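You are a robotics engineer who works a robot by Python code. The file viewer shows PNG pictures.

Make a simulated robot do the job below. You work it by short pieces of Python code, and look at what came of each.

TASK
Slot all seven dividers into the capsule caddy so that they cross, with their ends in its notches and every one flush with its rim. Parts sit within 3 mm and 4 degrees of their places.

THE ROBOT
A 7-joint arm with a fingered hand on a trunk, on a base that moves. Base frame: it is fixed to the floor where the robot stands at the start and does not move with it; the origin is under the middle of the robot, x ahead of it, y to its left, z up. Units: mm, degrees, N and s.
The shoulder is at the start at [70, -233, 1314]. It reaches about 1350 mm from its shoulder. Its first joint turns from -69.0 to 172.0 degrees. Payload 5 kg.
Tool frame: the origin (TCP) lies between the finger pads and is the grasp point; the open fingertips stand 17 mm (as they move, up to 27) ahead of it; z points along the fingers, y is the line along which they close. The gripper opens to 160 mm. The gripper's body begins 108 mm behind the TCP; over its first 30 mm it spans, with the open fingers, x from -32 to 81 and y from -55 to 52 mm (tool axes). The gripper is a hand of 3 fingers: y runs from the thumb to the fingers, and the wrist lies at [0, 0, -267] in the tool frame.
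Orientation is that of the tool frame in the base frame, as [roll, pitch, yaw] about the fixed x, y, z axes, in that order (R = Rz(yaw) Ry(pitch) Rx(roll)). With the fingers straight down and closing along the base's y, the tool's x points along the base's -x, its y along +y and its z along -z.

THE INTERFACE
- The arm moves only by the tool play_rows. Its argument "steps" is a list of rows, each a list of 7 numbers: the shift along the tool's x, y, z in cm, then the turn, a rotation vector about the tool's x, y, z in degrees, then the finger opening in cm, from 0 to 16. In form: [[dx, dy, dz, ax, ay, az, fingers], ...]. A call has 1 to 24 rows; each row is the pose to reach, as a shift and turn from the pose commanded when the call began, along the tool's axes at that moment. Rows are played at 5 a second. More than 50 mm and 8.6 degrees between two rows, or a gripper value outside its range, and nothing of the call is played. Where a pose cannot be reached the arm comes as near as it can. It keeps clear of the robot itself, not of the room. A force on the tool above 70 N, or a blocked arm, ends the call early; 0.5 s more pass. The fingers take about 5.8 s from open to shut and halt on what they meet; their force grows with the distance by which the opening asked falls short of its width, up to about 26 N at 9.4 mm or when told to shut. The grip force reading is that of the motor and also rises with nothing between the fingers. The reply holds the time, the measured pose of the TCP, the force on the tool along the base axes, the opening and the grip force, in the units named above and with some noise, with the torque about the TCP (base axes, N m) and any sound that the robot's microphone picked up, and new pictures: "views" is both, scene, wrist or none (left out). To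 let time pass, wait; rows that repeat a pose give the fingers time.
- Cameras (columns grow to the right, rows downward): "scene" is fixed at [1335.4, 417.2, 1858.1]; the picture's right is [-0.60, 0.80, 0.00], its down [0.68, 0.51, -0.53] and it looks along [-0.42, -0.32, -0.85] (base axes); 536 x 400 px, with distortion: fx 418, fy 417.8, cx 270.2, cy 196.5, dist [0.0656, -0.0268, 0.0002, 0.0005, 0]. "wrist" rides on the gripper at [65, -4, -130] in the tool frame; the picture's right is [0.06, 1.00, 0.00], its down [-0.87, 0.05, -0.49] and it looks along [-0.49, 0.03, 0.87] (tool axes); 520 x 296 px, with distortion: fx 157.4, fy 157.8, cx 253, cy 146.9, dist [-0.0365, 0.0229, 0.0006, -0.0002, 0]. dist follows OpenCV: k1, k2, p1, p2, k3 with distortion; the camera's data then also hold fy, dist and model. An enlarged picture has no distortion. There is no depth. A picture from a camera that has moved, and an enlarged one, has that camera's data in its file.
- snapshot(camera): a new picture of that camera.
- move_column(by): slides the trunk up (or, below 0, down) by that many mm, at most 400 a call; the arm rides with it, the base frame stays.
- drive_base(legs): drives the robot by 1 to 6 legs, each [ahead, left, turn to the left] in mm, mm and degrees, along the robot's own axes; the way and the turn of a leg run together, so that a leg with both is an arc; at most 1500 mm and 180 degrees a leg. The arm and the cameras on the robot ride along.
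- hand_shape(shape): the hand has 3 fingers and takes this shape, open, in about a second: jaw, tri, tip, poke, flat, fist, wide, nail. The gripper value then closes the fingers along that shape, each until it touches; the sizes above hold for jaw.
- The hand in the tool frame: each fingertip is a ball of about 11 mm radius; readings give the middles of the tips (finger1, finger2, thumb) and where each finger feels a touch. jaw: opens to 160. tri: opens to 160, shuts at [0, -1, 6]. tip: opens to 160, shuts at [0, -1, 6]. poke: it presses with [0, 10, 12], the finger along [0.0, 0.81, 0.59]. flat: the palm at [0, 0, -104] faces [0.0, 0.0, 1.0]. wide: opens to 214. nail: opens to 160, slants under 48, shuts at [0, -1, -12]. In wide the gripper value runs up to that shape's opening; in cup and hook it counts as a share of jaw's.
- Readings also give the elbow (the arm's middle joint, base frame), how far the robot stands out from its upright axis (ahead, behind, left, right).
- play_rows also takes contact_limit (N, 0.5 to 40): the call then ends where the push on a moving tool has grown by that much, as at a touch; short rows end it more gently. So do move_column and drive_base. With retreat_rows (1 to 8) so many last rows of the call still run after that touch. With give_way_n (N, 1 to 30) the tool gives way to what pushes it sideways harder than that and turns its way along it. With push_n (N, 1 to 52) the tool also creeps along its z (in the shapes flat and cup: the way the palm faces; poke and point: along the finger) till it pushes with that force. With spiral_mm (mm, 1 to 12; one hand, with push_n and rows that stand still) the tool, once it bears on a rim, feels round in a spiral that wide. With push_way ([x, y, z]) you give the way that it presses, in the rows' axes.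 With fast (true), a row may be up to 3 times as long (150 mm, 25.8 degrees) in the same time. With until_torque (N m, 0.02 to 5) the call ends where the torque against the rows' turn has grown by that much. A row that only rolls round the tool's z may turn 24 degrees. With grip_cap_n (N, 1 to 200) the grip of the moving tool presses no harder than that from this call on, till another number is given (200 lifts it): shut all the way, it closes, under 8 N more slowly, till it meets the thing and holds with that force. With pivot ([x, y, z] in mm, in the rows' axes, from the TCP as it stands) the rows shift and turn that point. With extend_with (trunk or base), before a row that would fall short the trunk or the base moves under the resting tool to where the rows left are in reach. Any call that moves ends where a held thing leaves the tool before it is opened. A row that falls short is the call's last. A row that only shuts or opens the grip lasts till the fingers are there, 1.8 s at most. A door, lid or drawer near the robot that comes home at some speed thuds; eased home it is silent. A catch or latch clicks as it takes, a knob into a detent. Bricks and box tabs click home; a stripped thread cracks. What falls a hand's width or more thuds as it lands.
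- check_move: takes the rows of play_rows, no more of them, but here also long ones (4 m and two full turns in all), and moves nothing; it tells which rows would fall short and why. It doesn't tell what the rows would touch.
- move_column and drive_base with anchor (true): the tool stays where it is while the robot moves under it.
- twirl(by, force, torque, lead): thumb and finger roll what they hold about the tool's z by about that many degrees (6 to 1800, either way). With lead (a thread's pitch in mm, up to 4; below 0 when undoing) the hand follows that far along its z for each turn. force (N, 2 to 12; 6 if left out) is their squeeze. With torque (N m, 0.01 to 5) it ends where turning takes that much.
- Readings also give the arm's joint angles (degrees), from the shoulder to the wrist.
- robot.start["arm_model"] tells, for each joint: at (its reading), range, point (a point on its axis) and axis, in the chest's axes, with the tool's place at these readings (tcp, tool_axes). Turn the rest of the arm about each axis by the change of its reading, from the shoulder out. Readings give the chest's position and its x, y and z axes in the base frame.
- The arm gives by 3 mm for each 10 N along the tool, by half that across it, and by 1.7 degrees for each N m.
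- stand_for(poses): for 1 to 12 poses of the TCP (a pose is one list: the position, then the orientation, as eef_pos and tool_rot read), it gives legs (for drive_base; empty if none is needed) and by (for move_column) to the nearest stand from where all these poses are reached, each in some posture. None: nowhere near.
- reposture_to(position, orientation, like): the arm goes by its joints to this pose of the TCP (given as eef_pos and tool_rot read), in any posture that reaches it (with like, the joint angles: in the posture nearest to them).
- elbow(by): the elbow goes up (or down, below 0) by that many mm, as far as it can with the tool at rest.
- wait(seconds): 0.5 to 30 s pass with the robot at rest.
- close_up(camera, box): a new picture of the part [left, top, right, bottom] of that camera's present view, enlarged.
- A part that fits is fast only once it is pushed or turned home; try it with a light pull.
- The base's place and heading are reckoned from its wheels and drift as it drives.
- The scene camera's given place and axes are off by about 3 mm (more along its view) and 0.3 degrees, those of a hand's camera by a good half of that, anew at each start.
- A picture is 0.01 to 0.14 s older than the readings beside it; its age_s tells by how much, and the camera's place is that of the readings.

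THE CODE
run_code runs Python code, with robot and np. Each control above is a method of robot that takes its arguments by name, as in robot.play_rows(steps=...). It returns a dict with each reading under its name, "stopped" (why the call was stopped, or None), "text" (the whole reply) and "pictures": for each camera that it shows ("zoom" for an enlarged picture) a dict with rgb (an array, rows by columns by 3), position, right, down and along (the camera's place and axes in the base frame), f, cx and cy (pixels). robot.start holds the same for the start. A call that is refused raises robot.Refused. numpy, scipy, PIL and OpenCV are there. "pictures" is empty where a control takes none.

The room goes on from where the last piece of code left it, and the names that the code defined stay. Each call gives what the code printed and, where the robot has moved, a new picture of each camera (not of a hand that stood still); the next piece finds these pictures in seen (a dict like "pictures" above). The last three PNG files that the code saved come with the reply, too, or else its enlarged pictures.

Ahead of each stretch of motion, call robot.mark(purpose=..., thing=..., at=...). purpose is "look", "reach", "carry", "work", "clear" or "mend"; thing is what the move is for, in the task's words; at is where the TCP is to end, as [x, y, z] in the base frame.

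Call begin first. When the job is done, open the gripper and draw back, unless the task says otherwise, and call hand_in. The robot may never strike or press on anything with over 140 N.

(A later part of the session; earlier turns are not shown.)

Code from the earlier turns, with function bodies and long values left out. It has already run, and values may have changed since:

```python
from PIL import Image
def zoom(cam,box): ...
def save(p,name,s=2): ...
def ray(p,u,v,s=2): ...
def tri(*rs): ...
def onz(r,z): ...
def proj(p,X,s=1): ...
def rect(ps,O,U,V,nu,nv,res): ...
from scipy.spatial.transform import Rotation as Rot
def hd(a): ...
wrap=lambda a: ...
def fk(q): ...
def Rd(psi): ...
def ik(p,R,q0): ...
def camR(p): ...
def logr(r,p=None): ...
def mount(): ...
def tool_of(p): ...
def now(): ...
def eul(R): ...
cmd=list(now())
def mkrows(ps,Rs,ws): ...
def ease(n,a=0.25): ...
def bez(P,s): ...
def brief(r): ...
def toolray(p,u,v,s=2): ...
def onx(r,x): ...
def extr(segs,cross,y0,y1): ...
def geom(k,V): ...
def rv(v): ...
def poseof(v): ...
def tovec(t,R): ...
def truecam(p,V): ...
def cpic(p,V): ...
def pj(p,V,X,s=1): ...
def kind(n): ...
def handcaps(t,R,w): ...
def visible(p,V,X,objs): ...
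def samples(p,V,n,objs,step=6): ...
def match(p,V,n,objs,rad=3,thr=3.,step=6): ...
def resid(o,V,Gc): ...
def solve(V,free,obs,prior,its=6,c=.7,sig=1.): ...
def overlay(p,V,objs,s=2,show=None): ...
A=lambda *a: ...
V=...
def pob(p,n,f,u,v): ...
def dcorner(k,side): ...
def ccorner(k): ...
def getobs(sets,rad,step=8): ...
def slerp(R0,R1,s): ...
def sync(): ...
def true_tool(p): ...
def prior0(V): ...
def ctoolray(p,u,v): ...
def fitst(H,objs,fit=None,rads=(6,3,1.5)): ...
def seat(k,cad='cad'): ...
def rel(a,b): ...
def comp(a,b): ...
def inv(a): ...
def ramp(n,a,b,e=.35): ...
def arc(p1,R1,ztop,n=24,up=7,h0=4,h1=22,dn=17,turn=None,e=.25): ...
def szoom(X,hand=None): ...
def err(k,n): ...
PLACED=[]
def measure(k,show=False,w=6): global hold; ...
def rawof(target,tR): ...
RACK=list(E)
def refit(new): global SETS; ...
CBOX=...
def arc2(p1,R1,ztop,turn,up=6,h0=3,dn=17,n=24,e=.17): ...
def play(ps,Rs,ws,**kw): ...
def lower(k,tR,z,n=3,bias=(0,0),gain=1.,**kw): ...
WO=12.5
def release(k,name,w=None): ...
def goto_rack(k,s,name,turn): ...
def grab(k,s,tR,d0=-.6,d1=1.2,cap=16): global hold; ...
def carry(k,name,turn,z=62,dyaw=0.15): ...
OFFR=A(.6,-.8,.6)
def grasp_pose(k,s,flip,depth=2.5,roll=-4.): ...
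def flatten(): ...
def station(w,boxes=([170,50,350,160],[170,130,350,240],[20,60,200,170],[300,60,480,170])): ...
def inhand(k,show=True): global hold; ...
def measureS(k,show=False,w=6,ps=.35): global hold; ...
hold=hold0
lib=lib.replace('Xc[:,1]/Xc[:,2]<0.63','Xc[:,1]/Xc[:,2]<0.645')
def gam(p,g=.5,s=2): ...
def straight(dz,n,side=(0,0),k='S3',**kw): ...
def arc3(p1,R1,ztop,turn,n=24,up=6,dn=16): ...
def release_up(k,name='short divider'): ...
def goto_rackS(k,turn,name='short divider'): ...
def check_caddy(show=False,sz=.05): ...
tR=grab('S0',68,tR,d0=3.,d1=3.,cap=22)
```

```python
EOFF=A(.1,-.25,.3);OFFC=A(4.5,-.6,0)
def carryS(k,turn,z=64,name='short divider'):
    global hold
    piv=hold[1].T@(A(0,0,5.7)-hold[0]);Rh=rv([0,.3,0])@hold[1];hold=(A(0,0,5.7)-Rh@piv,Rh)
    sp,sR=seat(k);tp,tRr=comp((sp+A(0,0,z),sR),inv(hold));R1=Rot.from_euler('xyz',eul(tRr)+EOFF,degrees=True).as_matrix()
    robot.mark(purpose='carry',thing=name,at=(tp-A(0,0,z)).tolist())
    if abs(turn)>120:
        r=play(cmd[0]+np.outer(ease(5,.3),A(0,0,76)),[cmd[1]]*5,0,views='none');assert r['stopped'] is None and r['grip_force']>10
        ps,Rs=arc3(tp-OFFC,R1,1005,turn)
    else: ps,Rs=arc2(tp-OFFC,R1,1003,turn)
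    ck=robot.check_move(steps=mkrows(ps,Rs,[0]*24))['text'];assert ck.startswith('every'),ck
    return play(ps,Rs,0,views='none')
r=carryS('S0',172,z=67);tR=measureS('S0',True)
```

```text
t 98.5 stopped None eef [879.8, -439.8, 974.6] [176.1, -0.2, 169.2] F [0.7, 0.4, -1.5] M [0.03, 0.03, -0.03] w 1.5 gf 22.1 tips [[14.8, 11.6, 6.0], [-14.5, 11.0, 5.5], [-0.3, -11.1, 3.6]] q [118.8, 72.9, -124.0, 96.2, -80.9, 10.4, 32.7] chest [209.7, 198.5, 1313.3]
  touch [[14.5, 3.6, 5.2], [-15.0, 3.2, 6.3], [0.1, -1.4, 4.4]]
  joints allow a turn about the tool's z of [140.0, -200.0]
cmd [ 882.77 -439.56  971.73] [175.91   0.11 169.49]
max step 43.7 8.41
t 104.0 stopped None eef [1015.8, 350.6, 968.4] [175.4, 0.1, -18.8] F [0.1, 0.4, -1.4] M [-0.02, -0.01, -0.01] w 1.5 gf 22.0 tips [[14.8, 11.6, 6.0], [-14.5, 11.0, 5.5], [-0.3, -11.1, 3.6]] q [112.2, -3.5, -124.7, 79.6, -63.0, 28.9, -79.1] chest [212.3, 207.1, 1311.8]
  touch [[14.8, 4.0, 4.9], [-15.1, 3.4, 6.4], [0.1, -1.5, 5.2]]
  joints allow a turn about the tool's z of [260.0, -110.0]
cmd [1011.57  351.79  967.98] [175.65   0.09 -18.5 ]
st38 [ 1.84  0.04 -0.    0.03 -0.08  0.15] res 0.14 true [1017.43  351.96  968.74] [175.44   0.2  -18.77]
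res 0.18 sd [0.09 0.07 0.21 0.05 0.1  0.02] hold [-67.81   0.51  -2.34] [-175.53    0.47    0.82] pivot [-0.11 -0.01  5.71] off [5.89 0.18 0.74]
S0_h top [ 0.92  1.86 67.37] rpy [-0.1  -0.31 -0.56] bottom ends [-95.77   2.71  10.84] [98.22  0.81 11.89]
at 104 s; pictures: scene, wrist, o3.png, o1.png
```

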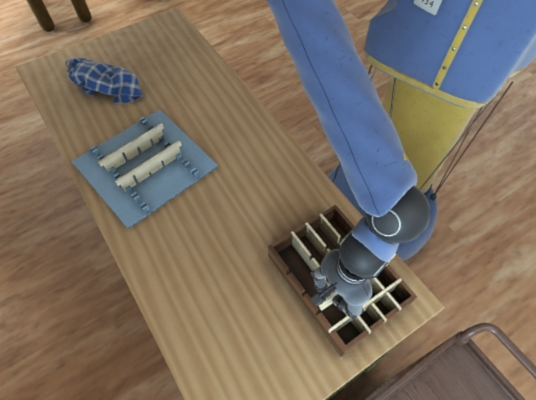

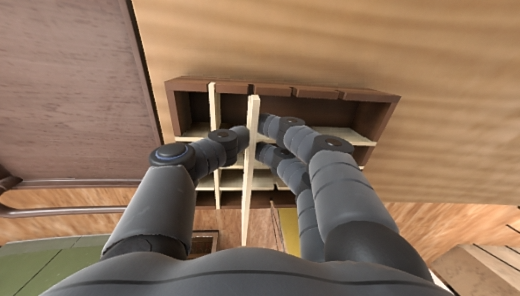

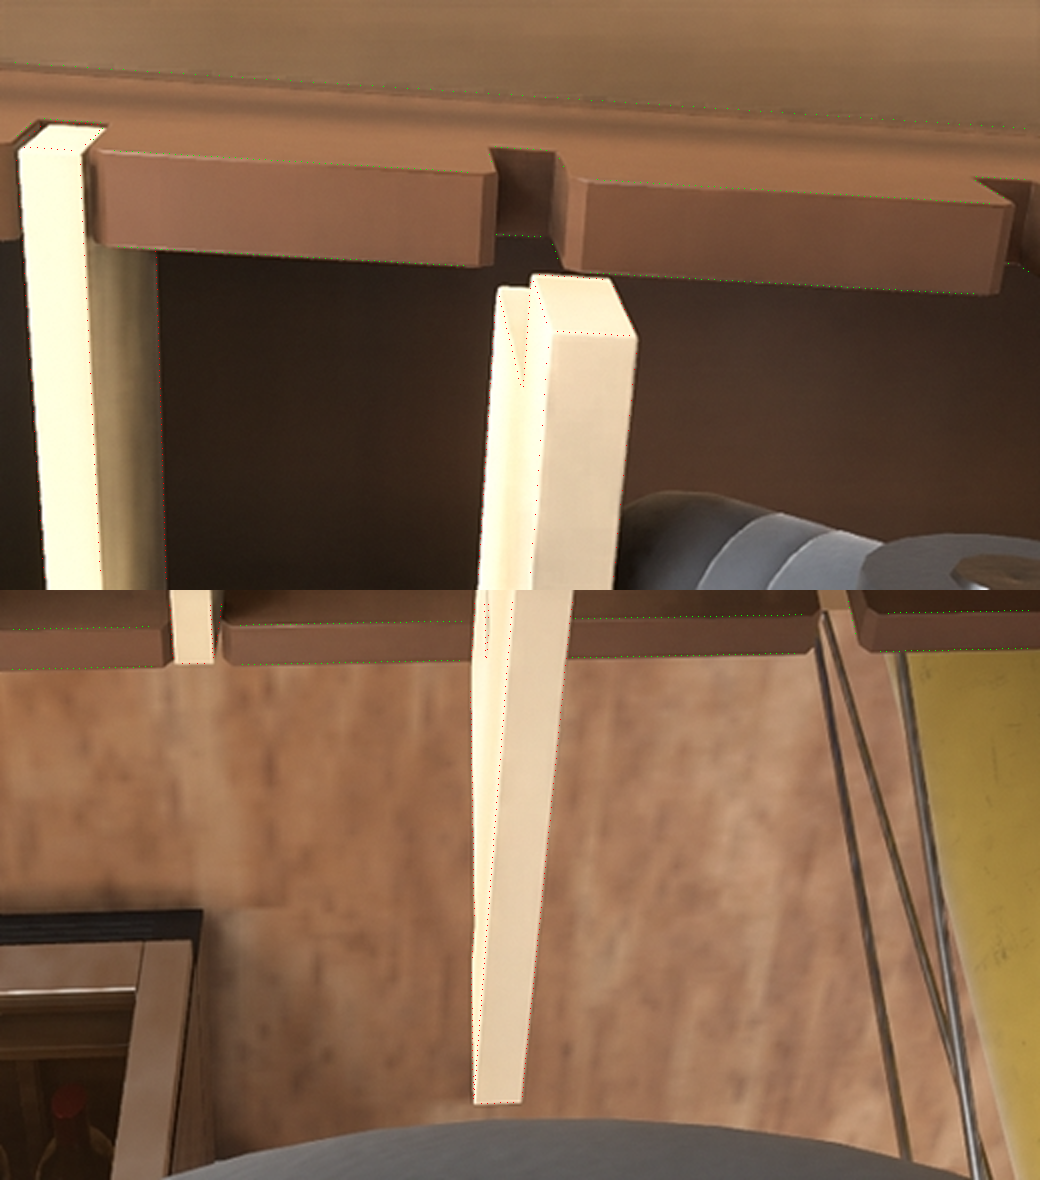

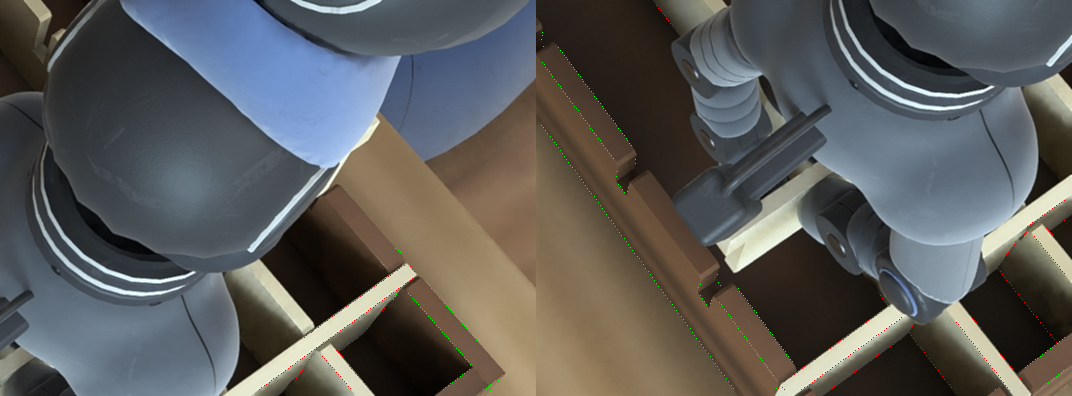

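```python
r=lower('S0',tR,47,n=7,gain=.9,bias=(0,.3),contact_limit=6)
tR=measureS('S0')
```

```text
t 106.2 stopped None eef [1013.6, 350.0, 948.2] [175.8, 0.8, -18.5] F [1.0, -0.4, -0.6] M [0.0, -0.01, 0.01] w 1.5 gf 22.0 tips [[15.6, 10.4, 6.1], [-14.5, 11.0, 5.5], [0.2, -11.3, 4.5]] q [110.8, -3.2, -124.9, 79.9, -62.0, 27.7, -79.1] chest [212.5, 206.8, 1311.8]
  touch [[14.7, 3.7, 4.9], [-14.9, 2.3, 6.1], [0.3, -3.2, 4.7]]
  joints allow a turn about the tool's z of [260.0, -110.0]
cmd [1010.37  351.19  947.29] [175.74   0.37 -17.99]
st39 [ 1.2   0.08 -0.15 -0.07 -0.14  0.06] res 0.13 true [1015.05  351.19  948.48] [175.82   0.7  -18.46]
res 0.17 sd [0.08 0.05 0.2  0.05 0.1  0.02] hold [-67.76   0.14  -2.4 ] [-175.66    0.33    1.  ] pivot [-0.07 -0.14  5.81] off [4.71 0.02 1.16]
S0_h top [-1.01  0.35 47.72] rpy [ 0.14  0.32 -0.44] bottom ends [-98.31   1.23  -7.74] [95.68 -0.26 -8.81]
at 106 s; pictures: scene, wrist, o1.png
```

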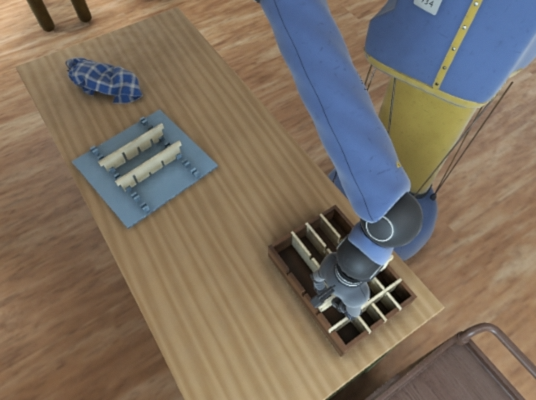

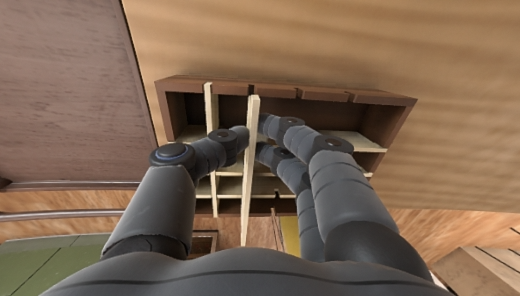

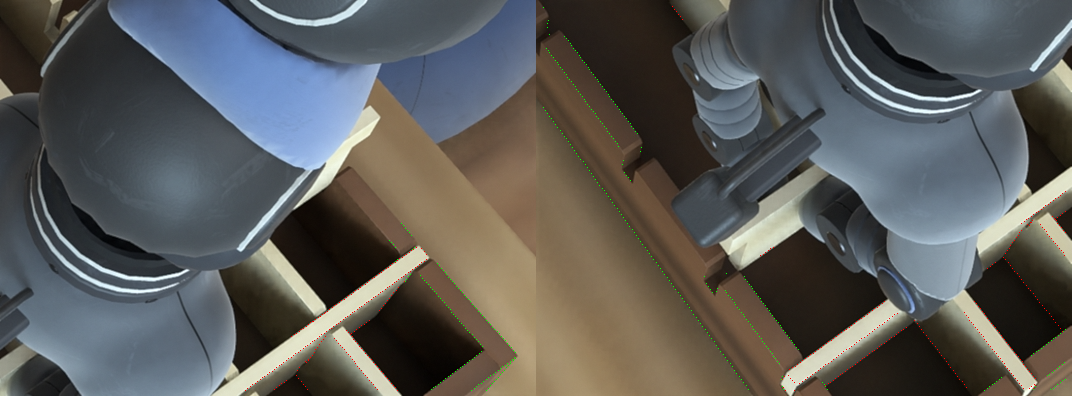

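```python
r=lower('S0',tR,21,n=10,gain=.6,bias=(-.1,.2),contact_limit=10)
tR=measureS('S0')
```

```text
t 108.5 stopped None eef [1014.1, 350.5, 919.9] [175.5, 0.3, -18.0] F [-0.8, 0.1, -0.1] M [-0.03, -0.03, -0.02] w 1.5 gf 21.8 tips [[15.0, 11.1, 5.1], [-14.5, 11.0, 5.5], [0.2, -11.3, 4.5]] q [109.0, -3.8, -125.8, 79.3, -61.2, 26.1, -79.4] chest [212.4, 207.0, 1311.8]
  touch [[14.5, 3.3, 4.8], [-15.1, 2.9, 6.4], [-0.4, -3.0, 4.9]]
  joints allow a turn about the tool's z of [260.0, -100.0]
cmd [1011.29  351.04  920.79] [175.66   0.18 -17.73]
st40 [ 1.41  0.92  0.03 -0.    0.02  0.07] res 0.13 true [1015.65  351.63  920.41] [175.52   0.34 -17.94]
res 0.17 sd [0.09 0.04 0.2  0.05 0.09 0.02] hold [-67.92   0.28  -2.  ] [-175.97    0.81    0.76] pivot [-0.17 -0.23  5.64] off [ 4.37  0.59 -0.39]
S0_h top [-0.77  0.16 18.85] rpy [-0.46 -0.52  0.36] bottom ends [-97.25  -0.89 -38.02] [ 96.74   0.32 -36.26]
at 109 s; pictures: scene, wrist, o1.png
```

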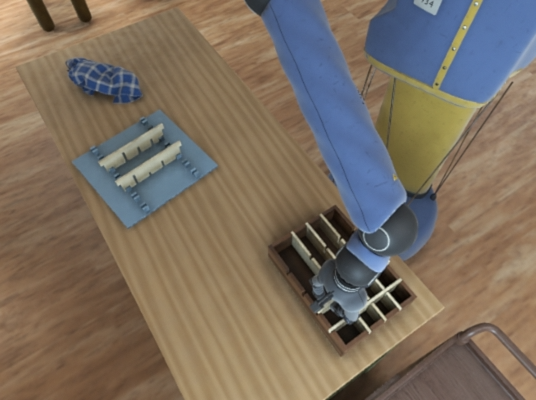

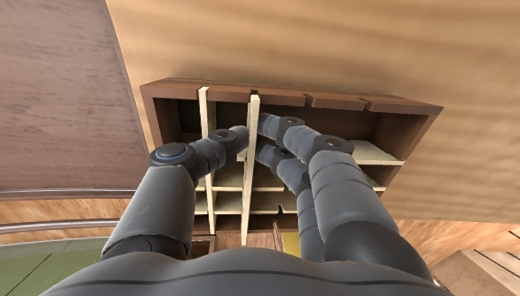

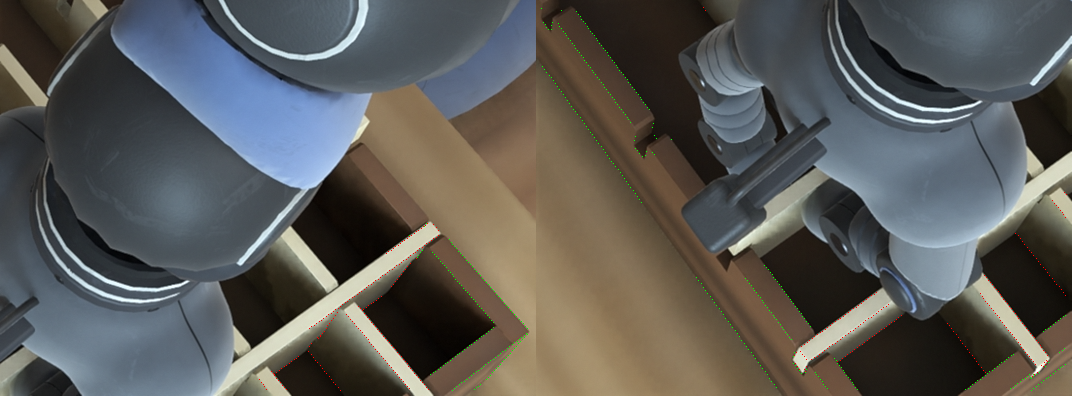

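```python
r=lower('S0',tR,-1.,n=8,gain=.5,bias=(-.2,.1),contact_limit=10)
tR=measureS('S0',True)
```

```text
t 110.3 stopped None eef [1014.2, 348.5, 901.6] [175.8, 0.9, -18.4] F [-1.2, 0.6, 1.0] M [-0.02, -0.04, 0.0] w 1.5 gf 22.5 tips [[15.0, 11.1, 5.1], [-14.5, 11.0, 5.5], [0.2, -11.3, 4.5]] q [107.4, -3.7, -126.1, 78.7, -60.5, 25.4, -79.2] chest [212.3, 206.9, 1311.8]
  touch [[15.1, 4.3, 4.8], [-15.2, 2.6, 5.7], [0.2, -2.7, 4.6]]
  joints allow a turn about the tool's z of [260.0, -100.0]
cmd [1011.73  350.61  900.63] [175.89   0.44 -17.9 ]
st41 [ 0.64  0.22  0.77 -0.03 -0.01  0.05] res 0.13 true [1016.34  350.81  901.69] [175.83   0.87 -18.4 ]
res 0.16 sd [0.08 0.04 0.19 0.06 0.09 0.02] hold [-67.84   0.15  -2.51] [-176.16    0.71    0.81] pivot [-0.1  -0.28  5.26] off [4.61 0.19 1.07]
S0_h top [0.25 0.31 1.27] rpy [-0.34  0.1  -0.17] bottom ends [-96.85   0.27 -54.56] [ 97.15  -0.31 -54.9 ]
at 110 s; pictures: scene, wrist, o3.png, o1.png
```

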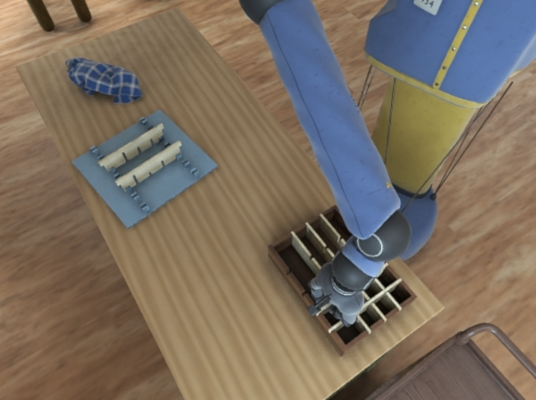

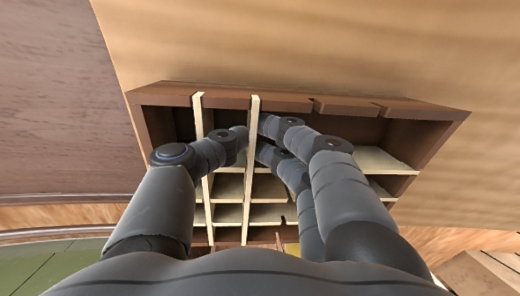

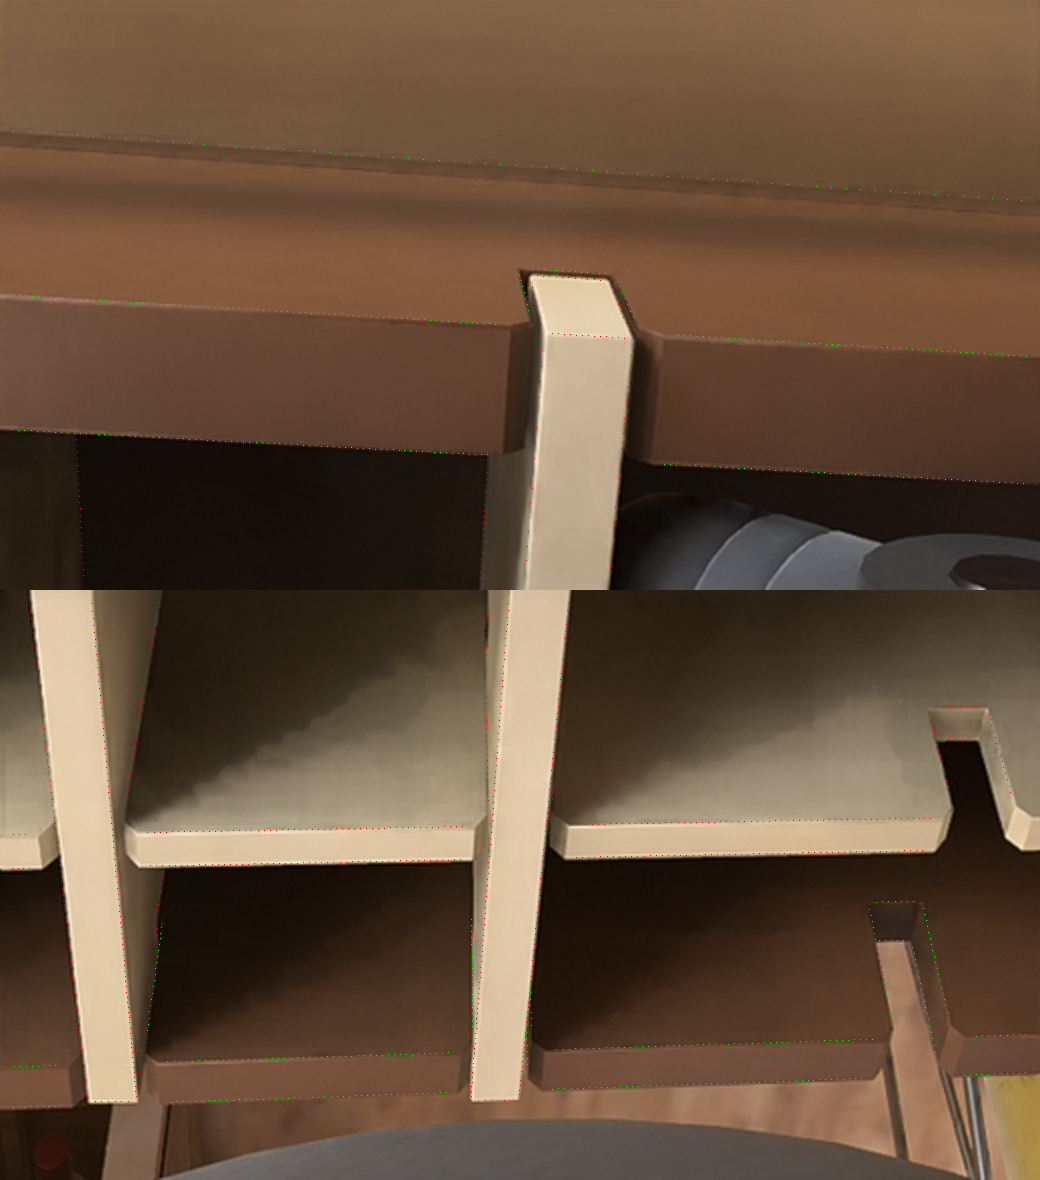

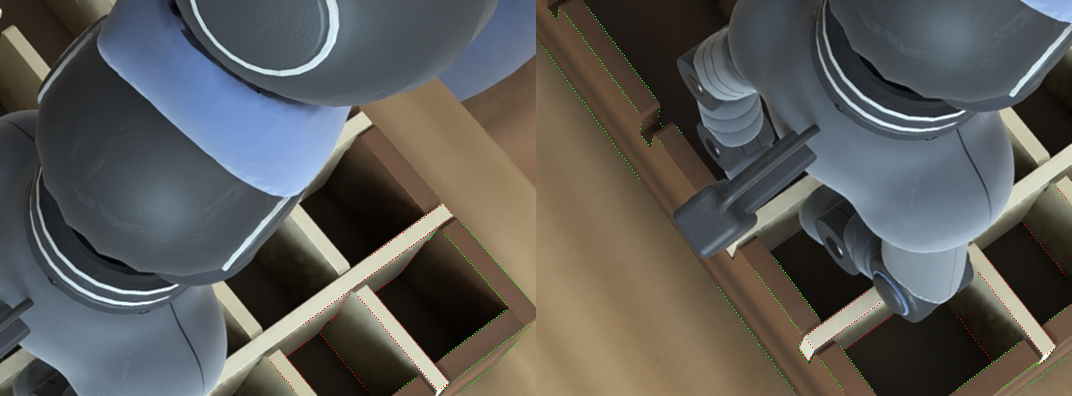

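```python
r=straight(1.8,2,k='S0',contact_limit=10)
tR=measureS('S0')
if abs(rel(seat('S0'),poseof(V['S0_h']))[0][2])<.7:
    OFFR=A(-3.,.3,2.6)
    r=release_up('S0');tR,H=goto_rackS('S2',-172);check_caddy(True)
```

```text
t 111.0 stopped None eef [1014.2, 349.6, 899.3] [175.9, 0.8, -18.5] F [0.1, 1.6, 3.1] M [0.02, 0.01, 0.01] w 1.5 gf 21.8 tips [[15.0, 11.1, 5.1], [-14.5, 11.0, 5.5], [0.2, -11.3, 4.5]] q [107.3, -3.6, -126.2, 78.7, -60.5, 25.2, -79.2] chest [212.2, 206.9, 1311.9]
  touch [[15.0, 2.8, 4.4], [-14.3, 3.0, 5.6], [-0.2, -2.8, 4.2]]
  joints allow a turn about the tool's z of [260.0, -100.0]
cmd [1011.73  350.61  898.83] [175.89   0.44 -17.9 ]
st42 [ 1.25 -0.59 -0.18 -0.    0.06  0.06] res 0.13 true [1016.24  350.65  900.14] [175.87   0.8  -18.42]
res 0.17 sd [0.09 0.04 0.2  0.13 0.09 0.02] hold [-67.95   0.37  -2.48] [-175.67    0.61    0.7 ] pivot [-0.22 -0.26  5.4 ] off [4.51 0.02 1.32]
S0_h top [ 0.09 -0.09 -0.38] rpy [ 0.2   0.14 -0.09] bottom ends [-97.04   0.25 -56.14] [ 96.96  -0.04 -56.62]
t 112.2 stopped None eef [1015.6, 349.2, 898.4] [175.8, 0.8, -18.5] F [-0.5, 0.0, -0.6] M [0.0, 0.0, 0.03] w 11.7 gf 0.1 tips [[14.4, 15.4, 6.0], [-14.6, 17.3, 6.9], [-0.2, -17.5, 5.2]] q [107.3, -3.7, -126.2, 78.6, -60.5, 25.2, -79.3] chest [212.3, 206.8, 1311.8]
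  mean force [-0.21, 0.25, 1.52]
  joints allow a turn about the tool's z of [260.0, -100.0]
cmd [1011.73  350.61  898.83] [175.89   0.44 -17.9 ]
t 113.3 stopped None eef [1013.6, 349.7, 935.0] [175.9, 0.9, -18.4] F [0.0, -0.1, -0.4] M [0.05, -0.02, 0.01] w 12.2 gf 0.2 tips [[14.8, 16.9, 4.9], [-14.6, 17.3, 6.9], [-0.2, -17.5, 5.2]] q [109.7, -3.1, -125.0, 79.5, -61.9, 26.9, -79.4] chest [212.3, 206.8, 1311.8]
  joints allow a turn about the tool's z of [260.0, -110.0]
cmd [1011.73  350.61  934.83] [175.89   0.44 -17.9 ]
max step 34.5 8.45
t 118.5 stopped None eef [910.1, -265.6, 929.9] [176.1, -0.4, 169.0] F [-0.2, 0.4, -0.5] M [0.03, 0.0, 0.03] w 12.2 gf 0.0 tips [[14.8, 16.9, 4.9], [-14.6, 17.3, 6.9], [-0.2, -17.5, 5.2]] q [110.4, 62.4, -120.4, 105.2, -73.0, 8.2, 52.6] chest [210.3, 199.6, 1312.6]
  joints allow a turn about the tool's z of [120.0, -220.0]
cmd [ 913.94 -265.97  928.31] [176.    0.  169.4]
st43 [-1.   -0.21 -1.05  0.07  0.06 -0.03] res 0.18 true [ 910.71 -265.16  930.55] [176.15  -0.49 168.88]
to grasp [  0.23  -0.51 -31.64] [-0.15  0.49  0.37] off [-3.23  0.81  2.24]
res 0.17 caddy shift [-0. -0. -0.  0. -0.  0.]
L2_p top [0.08 0.05 0.  ] rpy [ 0.09  0.   -0.17] bottom ends [-138.92    0.54  -56.  ] [139.08  -0.27 -56.  ]
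L0_p top [ 0.29 -0.23  0.  ] rpy [ 0.05  0.   -0.  ] bottom ends [-138.71   -0.17  -56.  ] [139.29  -0.19 -56.  ]
L1_p top [0.27 0.07 0.  ] rpy [ 0.07  0.   -0.05] bottom ends [-138.73    0.24  -56.  ] [139.27   0.02 -56.  ]
S3_p top [0.2  0.03 0.  ] rpy [-0.81 -0.   -0.16] bottom ends [-96.8   -0.49 -56.  ] [ 97.2   -1.03 -55.99]
S0_p top [ 0.63  0.22 -0.  ] rpy [-0.16 -0.   -0.08] bottom ends [-96.36   0.21 -56.  ] [ 97.64  -0.08 -56.  ]
at 118 s; pictures: scene, wrist, o1.png, o3.png, o4.png
```

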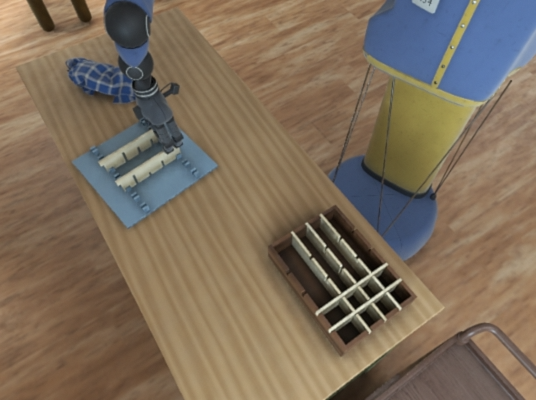

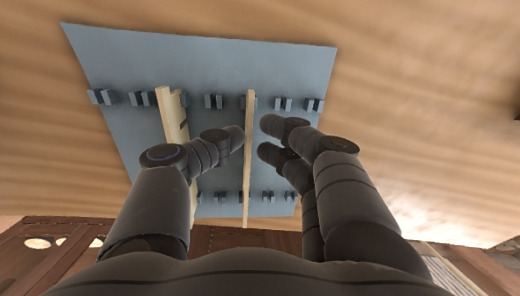

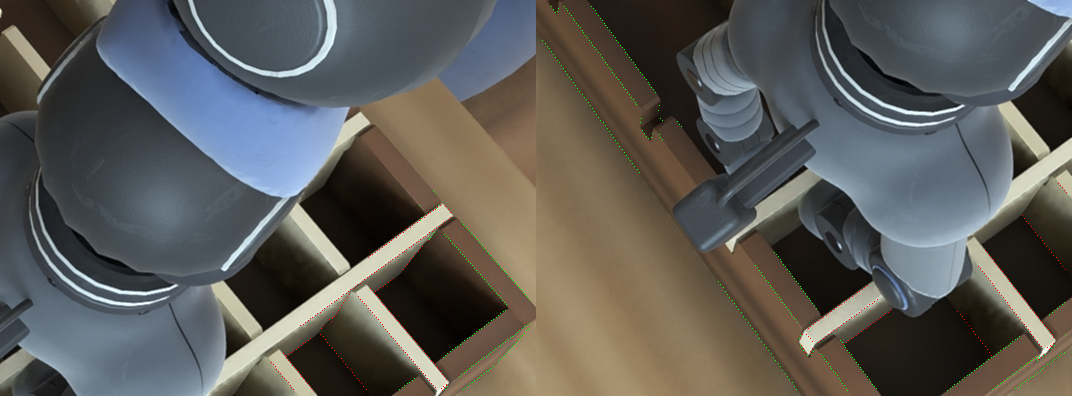

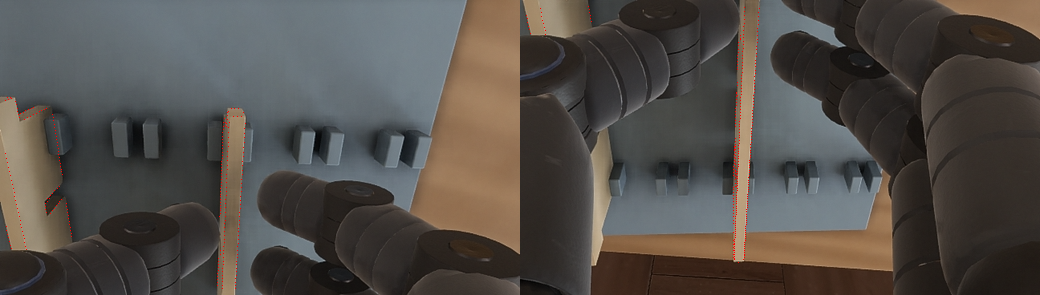

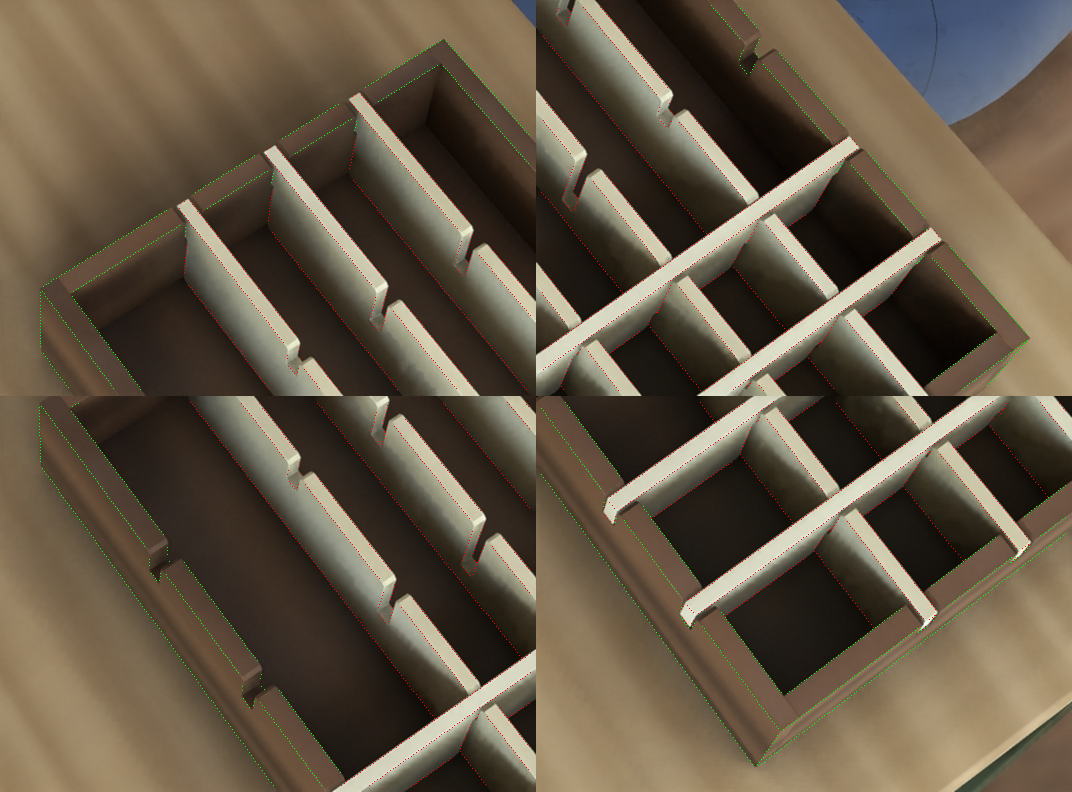

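```python
tR=grab('S2',68,tR,d0=3.,d1=3.,cap=22)
if tR is not None:
    inhand('S2',False);hold0=hold
    assert np.abs(hold[0]-A(-68,.5,-3)).max()<2.5
    OFFC=A(4.5,.1,.7);EOFF=A(.1,-.25,.4)
    r=carryS('S2',172,z=65);tR=measureS('S2',True)
```

```text
t 120.4 stopped None eef [911.5, -265.8, 899.4] [176.0, 0.1, 168.9] F [0.0, -0.2, 0.7] M [0.03, -0.03, 0.01] w 12.2 gf 0.0 tips [[14.8, 16.9, 4.9], [-14.6, 17.3, 6.9], [-0.2, -17.5, 5.2]] q [107.6, 62.5, -120.5, 104.8, -70.5, 6.0, 52.2] chest [210.4, 199.6, 1312.6]
  joints allow a turn about the tool's z of [120.0, -220.0]
cmd [ 914.16 -266.48  896.67] [175.93   0.24 169.58]
st44 [-0.24 -0.13 -0.04  0.06  0.03 -0.08] res 0.14 true [ 911.62 -265.33  899.54] [176.     0.18 168.98]
left [-0.68 -0.34 -0.63]
t 121.6 stopped None eef [912.0, -265.5, 899.0] [176.0, 0.2, 168.9] F [0.4, -0.1, 0.0] M [0.0, 0.03, 0.01] w 2.1 gf 22.1 tips [[14.8, 11.2, 6.0], [-15.5, 11.6, 5.8], [0.1, -11.2, 3.6]] q [107.5, 62.5, -120.5, 104.9, -70.4, 5.9, 52.3] chest [210.5, 199.5, 1312.6]
  touch [[15.1, 3.9, 5.4], [-14.3, 2.6, 5.5], [0.2, -2.8, 4.7]]
  joints allow a turn about the tool's z of [120.0, -220.0]
cmd [ 914.16 -266.48  896.04] [175.93   0.24 169.58]
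st45 [ 0.23  0.76 -0.66  0.03  0.02  0.03] res 0.1 true [ 911.58 -264.61  898.83] [175.99   0.18 168.91]
hold [-67.58  -0.16  -2.9 ] [-175.95    0.2    -0.32] off [-2.58  1.87  2.79]
st46 [ 0.23  0.75 -0.66  0.04  0.02  0.03] res 0.09 true [ 911.58 -264.61  898.83] [175.99   0.18 168.91]
res 0.15 sd [0.06 0.03 0.07 0.06 0.07 0.03] moved [ 0.34  1.32  0.59  1.35 -0.28 -0.09] hold [-67.65   1.23  -3.4 ] [-174.6     0.48   -0.21]
t 123.2 stopped None eef [912.5, -266.1, 973.2] [176.0, 0.1, 168.9] F [0.0, 0.4, -0.4] M [0.04, 0.07, -0.02] w 2.1 gf 22.9 tips [[14.8, 11.2, 6.0], [-15.5, 11.6, 5.8], [0.1, -11.2, 3.6]] q [113.1, 63.0, -118.4, 105.8, -76.7, 9.8, 52.6] chest [210.6, 199.5, 1312.8]
  touch [[15.1, 3.0, 5.7], [-15.5, 3.6, 5.5], [0.3, -3.3, 4.2]]
  joints allow a turn about the tool's z of [120.0, -220.0]
cmd [ 914.16 -266.48  972.04] [175.93   0.24 169.58]
max step 31.3 8.39
t 128.3 stopped None eef [996.8, 299.2, 965.8] [174.6, 0.4, -19.3] F [0.3, -0.2, -0.8] M [0.0, -0.01, -0.02] w 2.0 gf 21.8 tips [[14.8, 11.2, 6.0], [-15.5, 11.6, 5.8], [0.1, -11.2, 3.6]] q [113.5, 1.2, -125.6, 86.6, -61.9, 26.8, -77.5] chest [212.1, 205.9, 1311.7]
  touch [[15.6, 2.9, 5.2], [-15.0, 3.4, 4.9], [0.4, -3.3, 5.4]]
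  joints allow a turn about the tool's z of [250.0, -100.0]
cmd [994.12 300.36 964.24] [174.7    0.5  -18.87]
st47 [ 1.04 -0.33  0.3  -0.01 -0.07  0.03] res 0.14 true [998.83 300.49 964.97] [174.75   0.42 -19.21]
res 0.17 sd [0.08 0.06 0.24 0.05 0.11 0.02] hold [-67.9    1.07  -2.42] [-174.74    1.     -0.11] pivot [-0.17 -0.02  6.06] off [4.73 0.14 0.72]
S2_h top [-0.02  0.14 64.  ] rpy [ 0.   -0.56 -0.02] bottom ends [-96.46   0.18   7.05] [97.53  0.11  8.96]
at 128 s; pictures: scene, wrist, o3.png, o1.png
```

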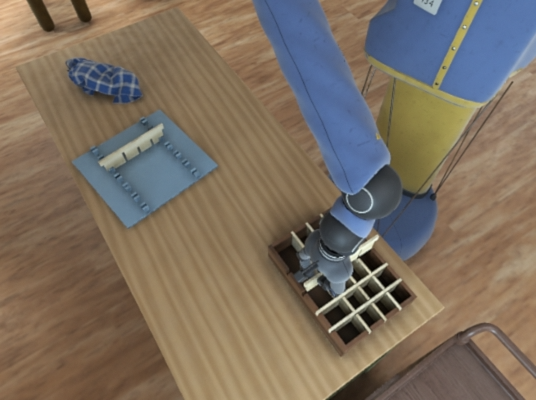

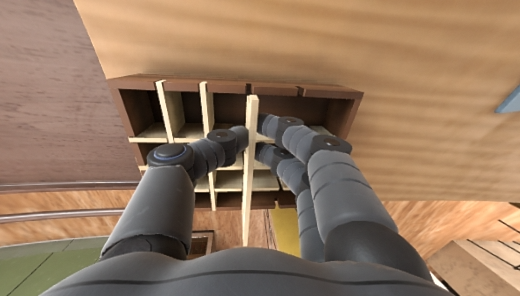

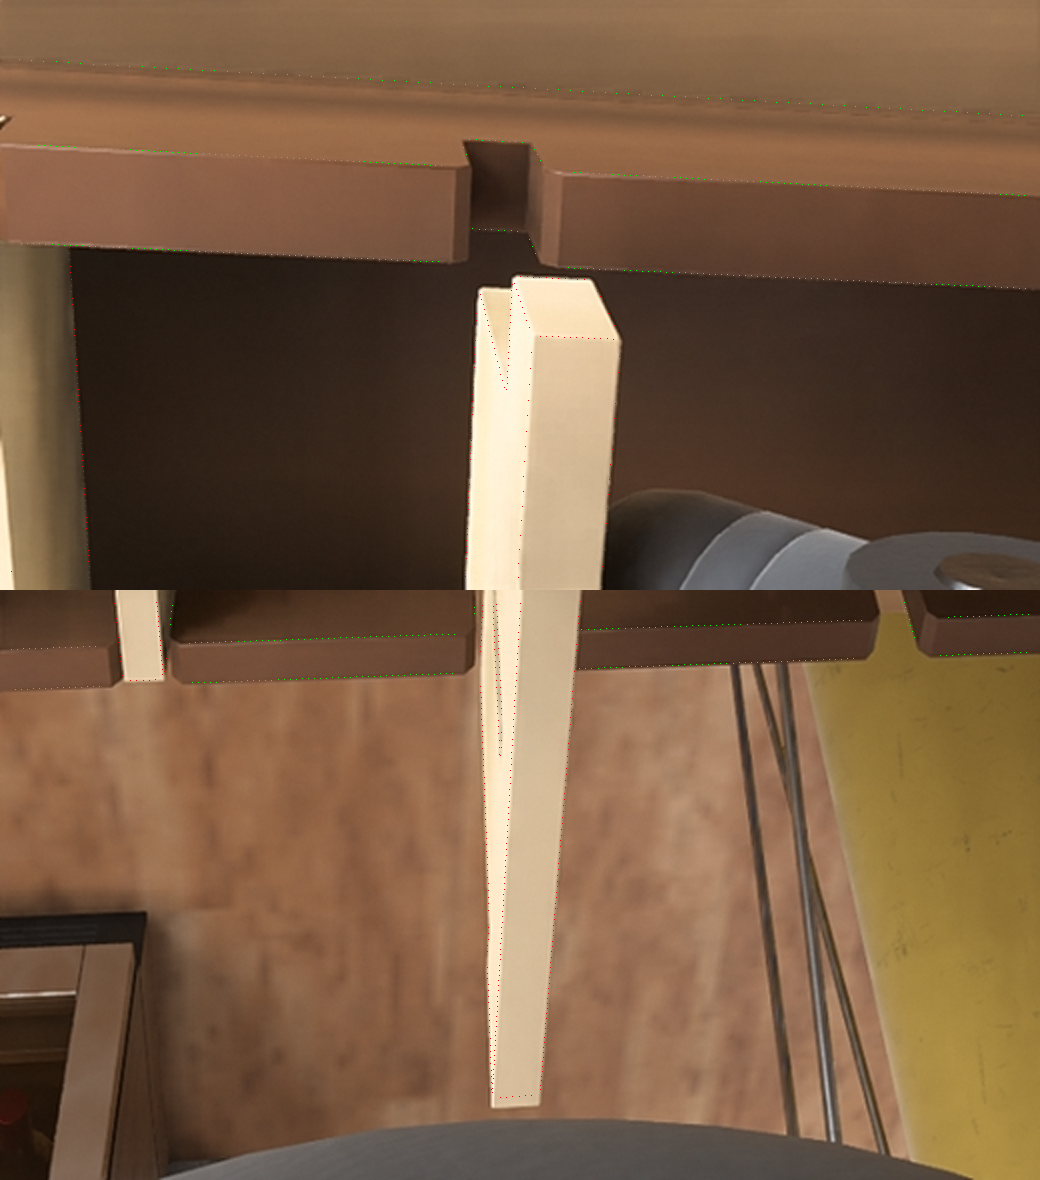

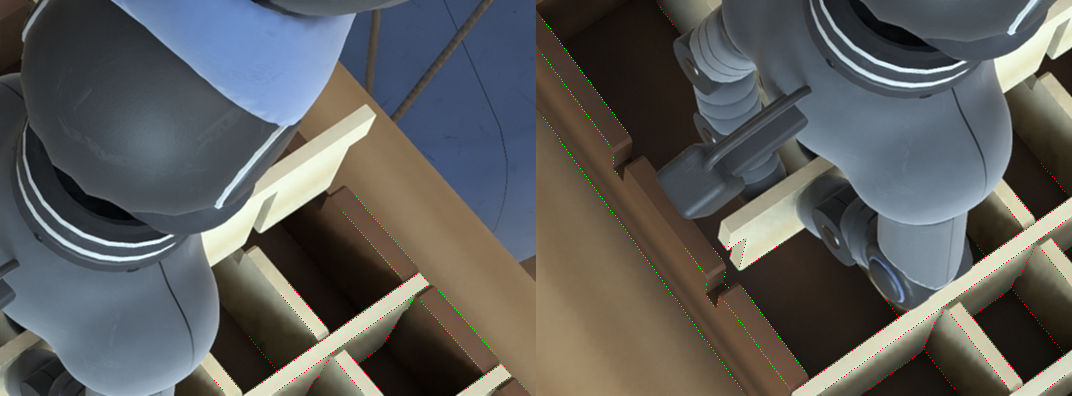

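```python
lib=lib.replace('(t+R@[0,0,-125],t+R@[0,0,-400],62)','(t+R@[0,0,-125],t+R@[0,0,-340],48)');exec(lib)
piv=hold[1].T@(A(0,0,5.7)-hold[0]);Rh=rv([0,-.3,0])@hold[1];hold=(A(0,0,5.7)-Rh@piv,Rh)
tR=measureS('S2')
r=lower('S2',tR,46,n=6,gain=.5,bias=(0,.2),contact_limit=6)
tR=measureS('S2')
```

```text
st48 [ 1.05 -0.33  0.3  -0.01 -0.07  0.04] res 0.13 true [998.83 300.49 964.97] [174.75   0.42 -19.21]
res 0.16 sd [0.08 0.05 0.21 0.05 0.09 0.02] hold [-67.88   1.06  -2.57] [-174.75    0.92   -0.11] pivot [-0.15 -0.03  6.01] off [4.73 0.12 0.73]
S2_h top [ 0.01  0.15 64.16] rpy [ 0.   -0.48 -0.02] bottom ends [-96.52   0.19   7.35] [97.47  0.11  8.96]
t 129.8 stopped None eef [996.8, 299.5, 947.4] [174.3, 0.7, -19.3] F [0.1, -0.1, -1.3] M [-0.04, -0.04, 0.01] w 2.0 gf 21.6 tips [[14.8, 11.2, 6.0], [-15.5, 11.6, 5.8], [0.1, -11.2, 3.6]] q [112.2, 0.8, -126.1, 85.9, -61.6, 26.3, -77.6] chest [212.3, 206.1, 1311.7]
  touch [[15.2, 2.7, 5.2], [-15.3, 3.5, 5.5], [-0.2, -3.0, 5.1]]
  joints allow a turn about the tool's z of [250.0, -100.0]
cmd [994.12 300.43 945.8 ] [174.7    0.74 -18.86]
st49 [ 1.55 -0.01  0.07 -0.   -0.05  0.02] res 0.13 true [998.91 300.54 946.61] [174.39   0.73 -19.26]
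res 0.17 sd [0.08 0.05 0.21 0.05 0.1  0.02] hold [-67.89   1.07  -2.61] [-174.75    0.9    -0.11] pivot [-0.17 -0.02  5.99] off [4.81 0.11 0.79]
S2_h top [ 0.07  0.31 46.2 ] rpy [-0.37 -0.14 -0.07] bottom ends [-96.79   0.08 -10.04] [97.21 -0.18 -9.56]
at 130 s; pictures: scene, wrist, o1.png
```

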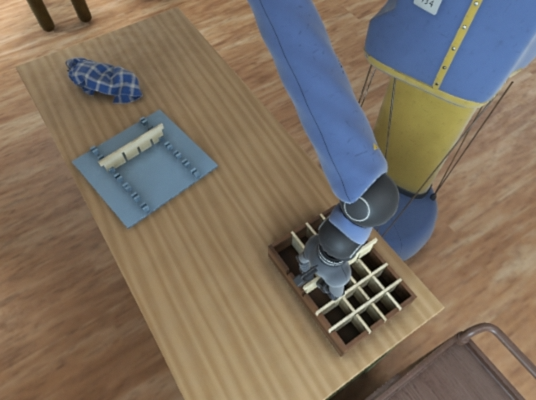

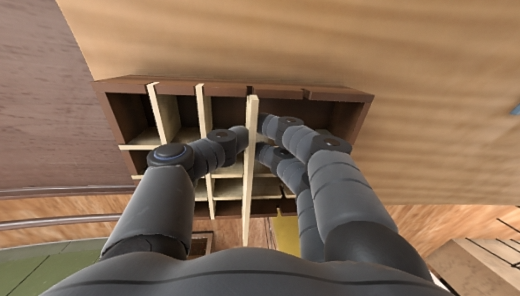

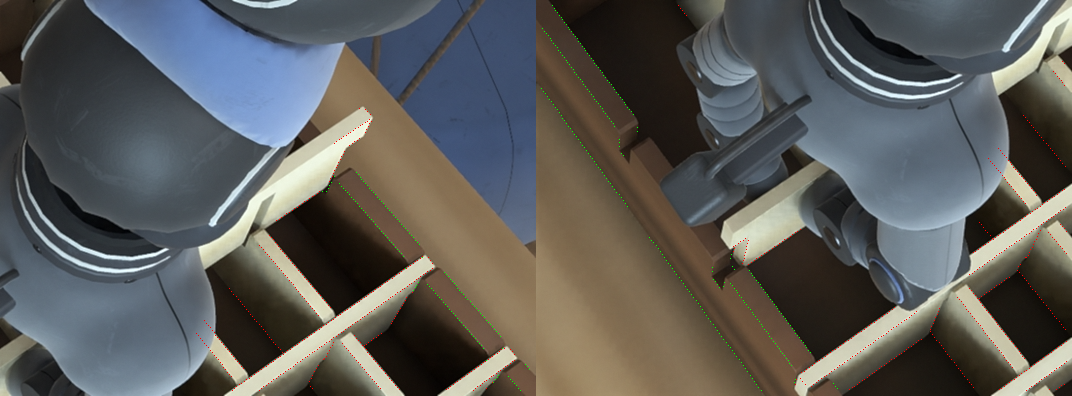

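```python
r=straight(47.8,16,k='S2',contact_limit=10)
tR=measureS('S2',True)
```

```text
t 132.4 stopped stopped in row 11: the force on the tool changed by as much as was asked; the commanded pose now lies on the row's line, as far along as the tool got eef [998.2, 298.6, 922.7] [174.4, 0.8, -19.3] F [1.9, 0.0, 0.1] M [0.0, -0.05, 0.02] w 2.0 gf 22.3 tips [[14.8, 11.2, 6.0], [-14.7, 9.9, 5.8], [0.1, -11.2, 3.6]] q [110.4, 0.6, -126.6, 85.3, -61.0, 25.0, -77.8] chest [212.2, 206.0, 1311.6]
  touch [[14.7, 2.6, 4.6], [-14.3, 3.5, 5.1], [0.4, -2.6, 4.9]]
  joints allow a turn about the tool's z of [260.0, -100.0]
  stopped in row 11 the force on the tool changed by as much as was asked; the commanded pose now lies on the row's line, as far along as the tool got
cmd [994.12 300.43 922.28] [174.7    0.74 -18.86]
st50 [ 0.68  1.06 -0.22  0.07 -0.    0.06] res 0.18 true [999.57 299.74 923.21] [174.44   0.83 -19.22]
res 0.22 sd [0.07 0.04 0.22 0.05 0.12 0.02] hold [-66.75   0.93  -6.92] [-175.04   -2.7    -0.04] pivot [ 0.3  -0.03  5.92] off [ 5.45 -0.68  0.95]
S2_h top [ 2.15  0.26 27.2 ] rpy [-0.61  3.53 -0.45] bottom ends [-98.12   0.45 -22.72] [ 95.51  -1.07 -34.66]
at 132 s; pictures: scene, wrist, o3.png, o1.png
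```

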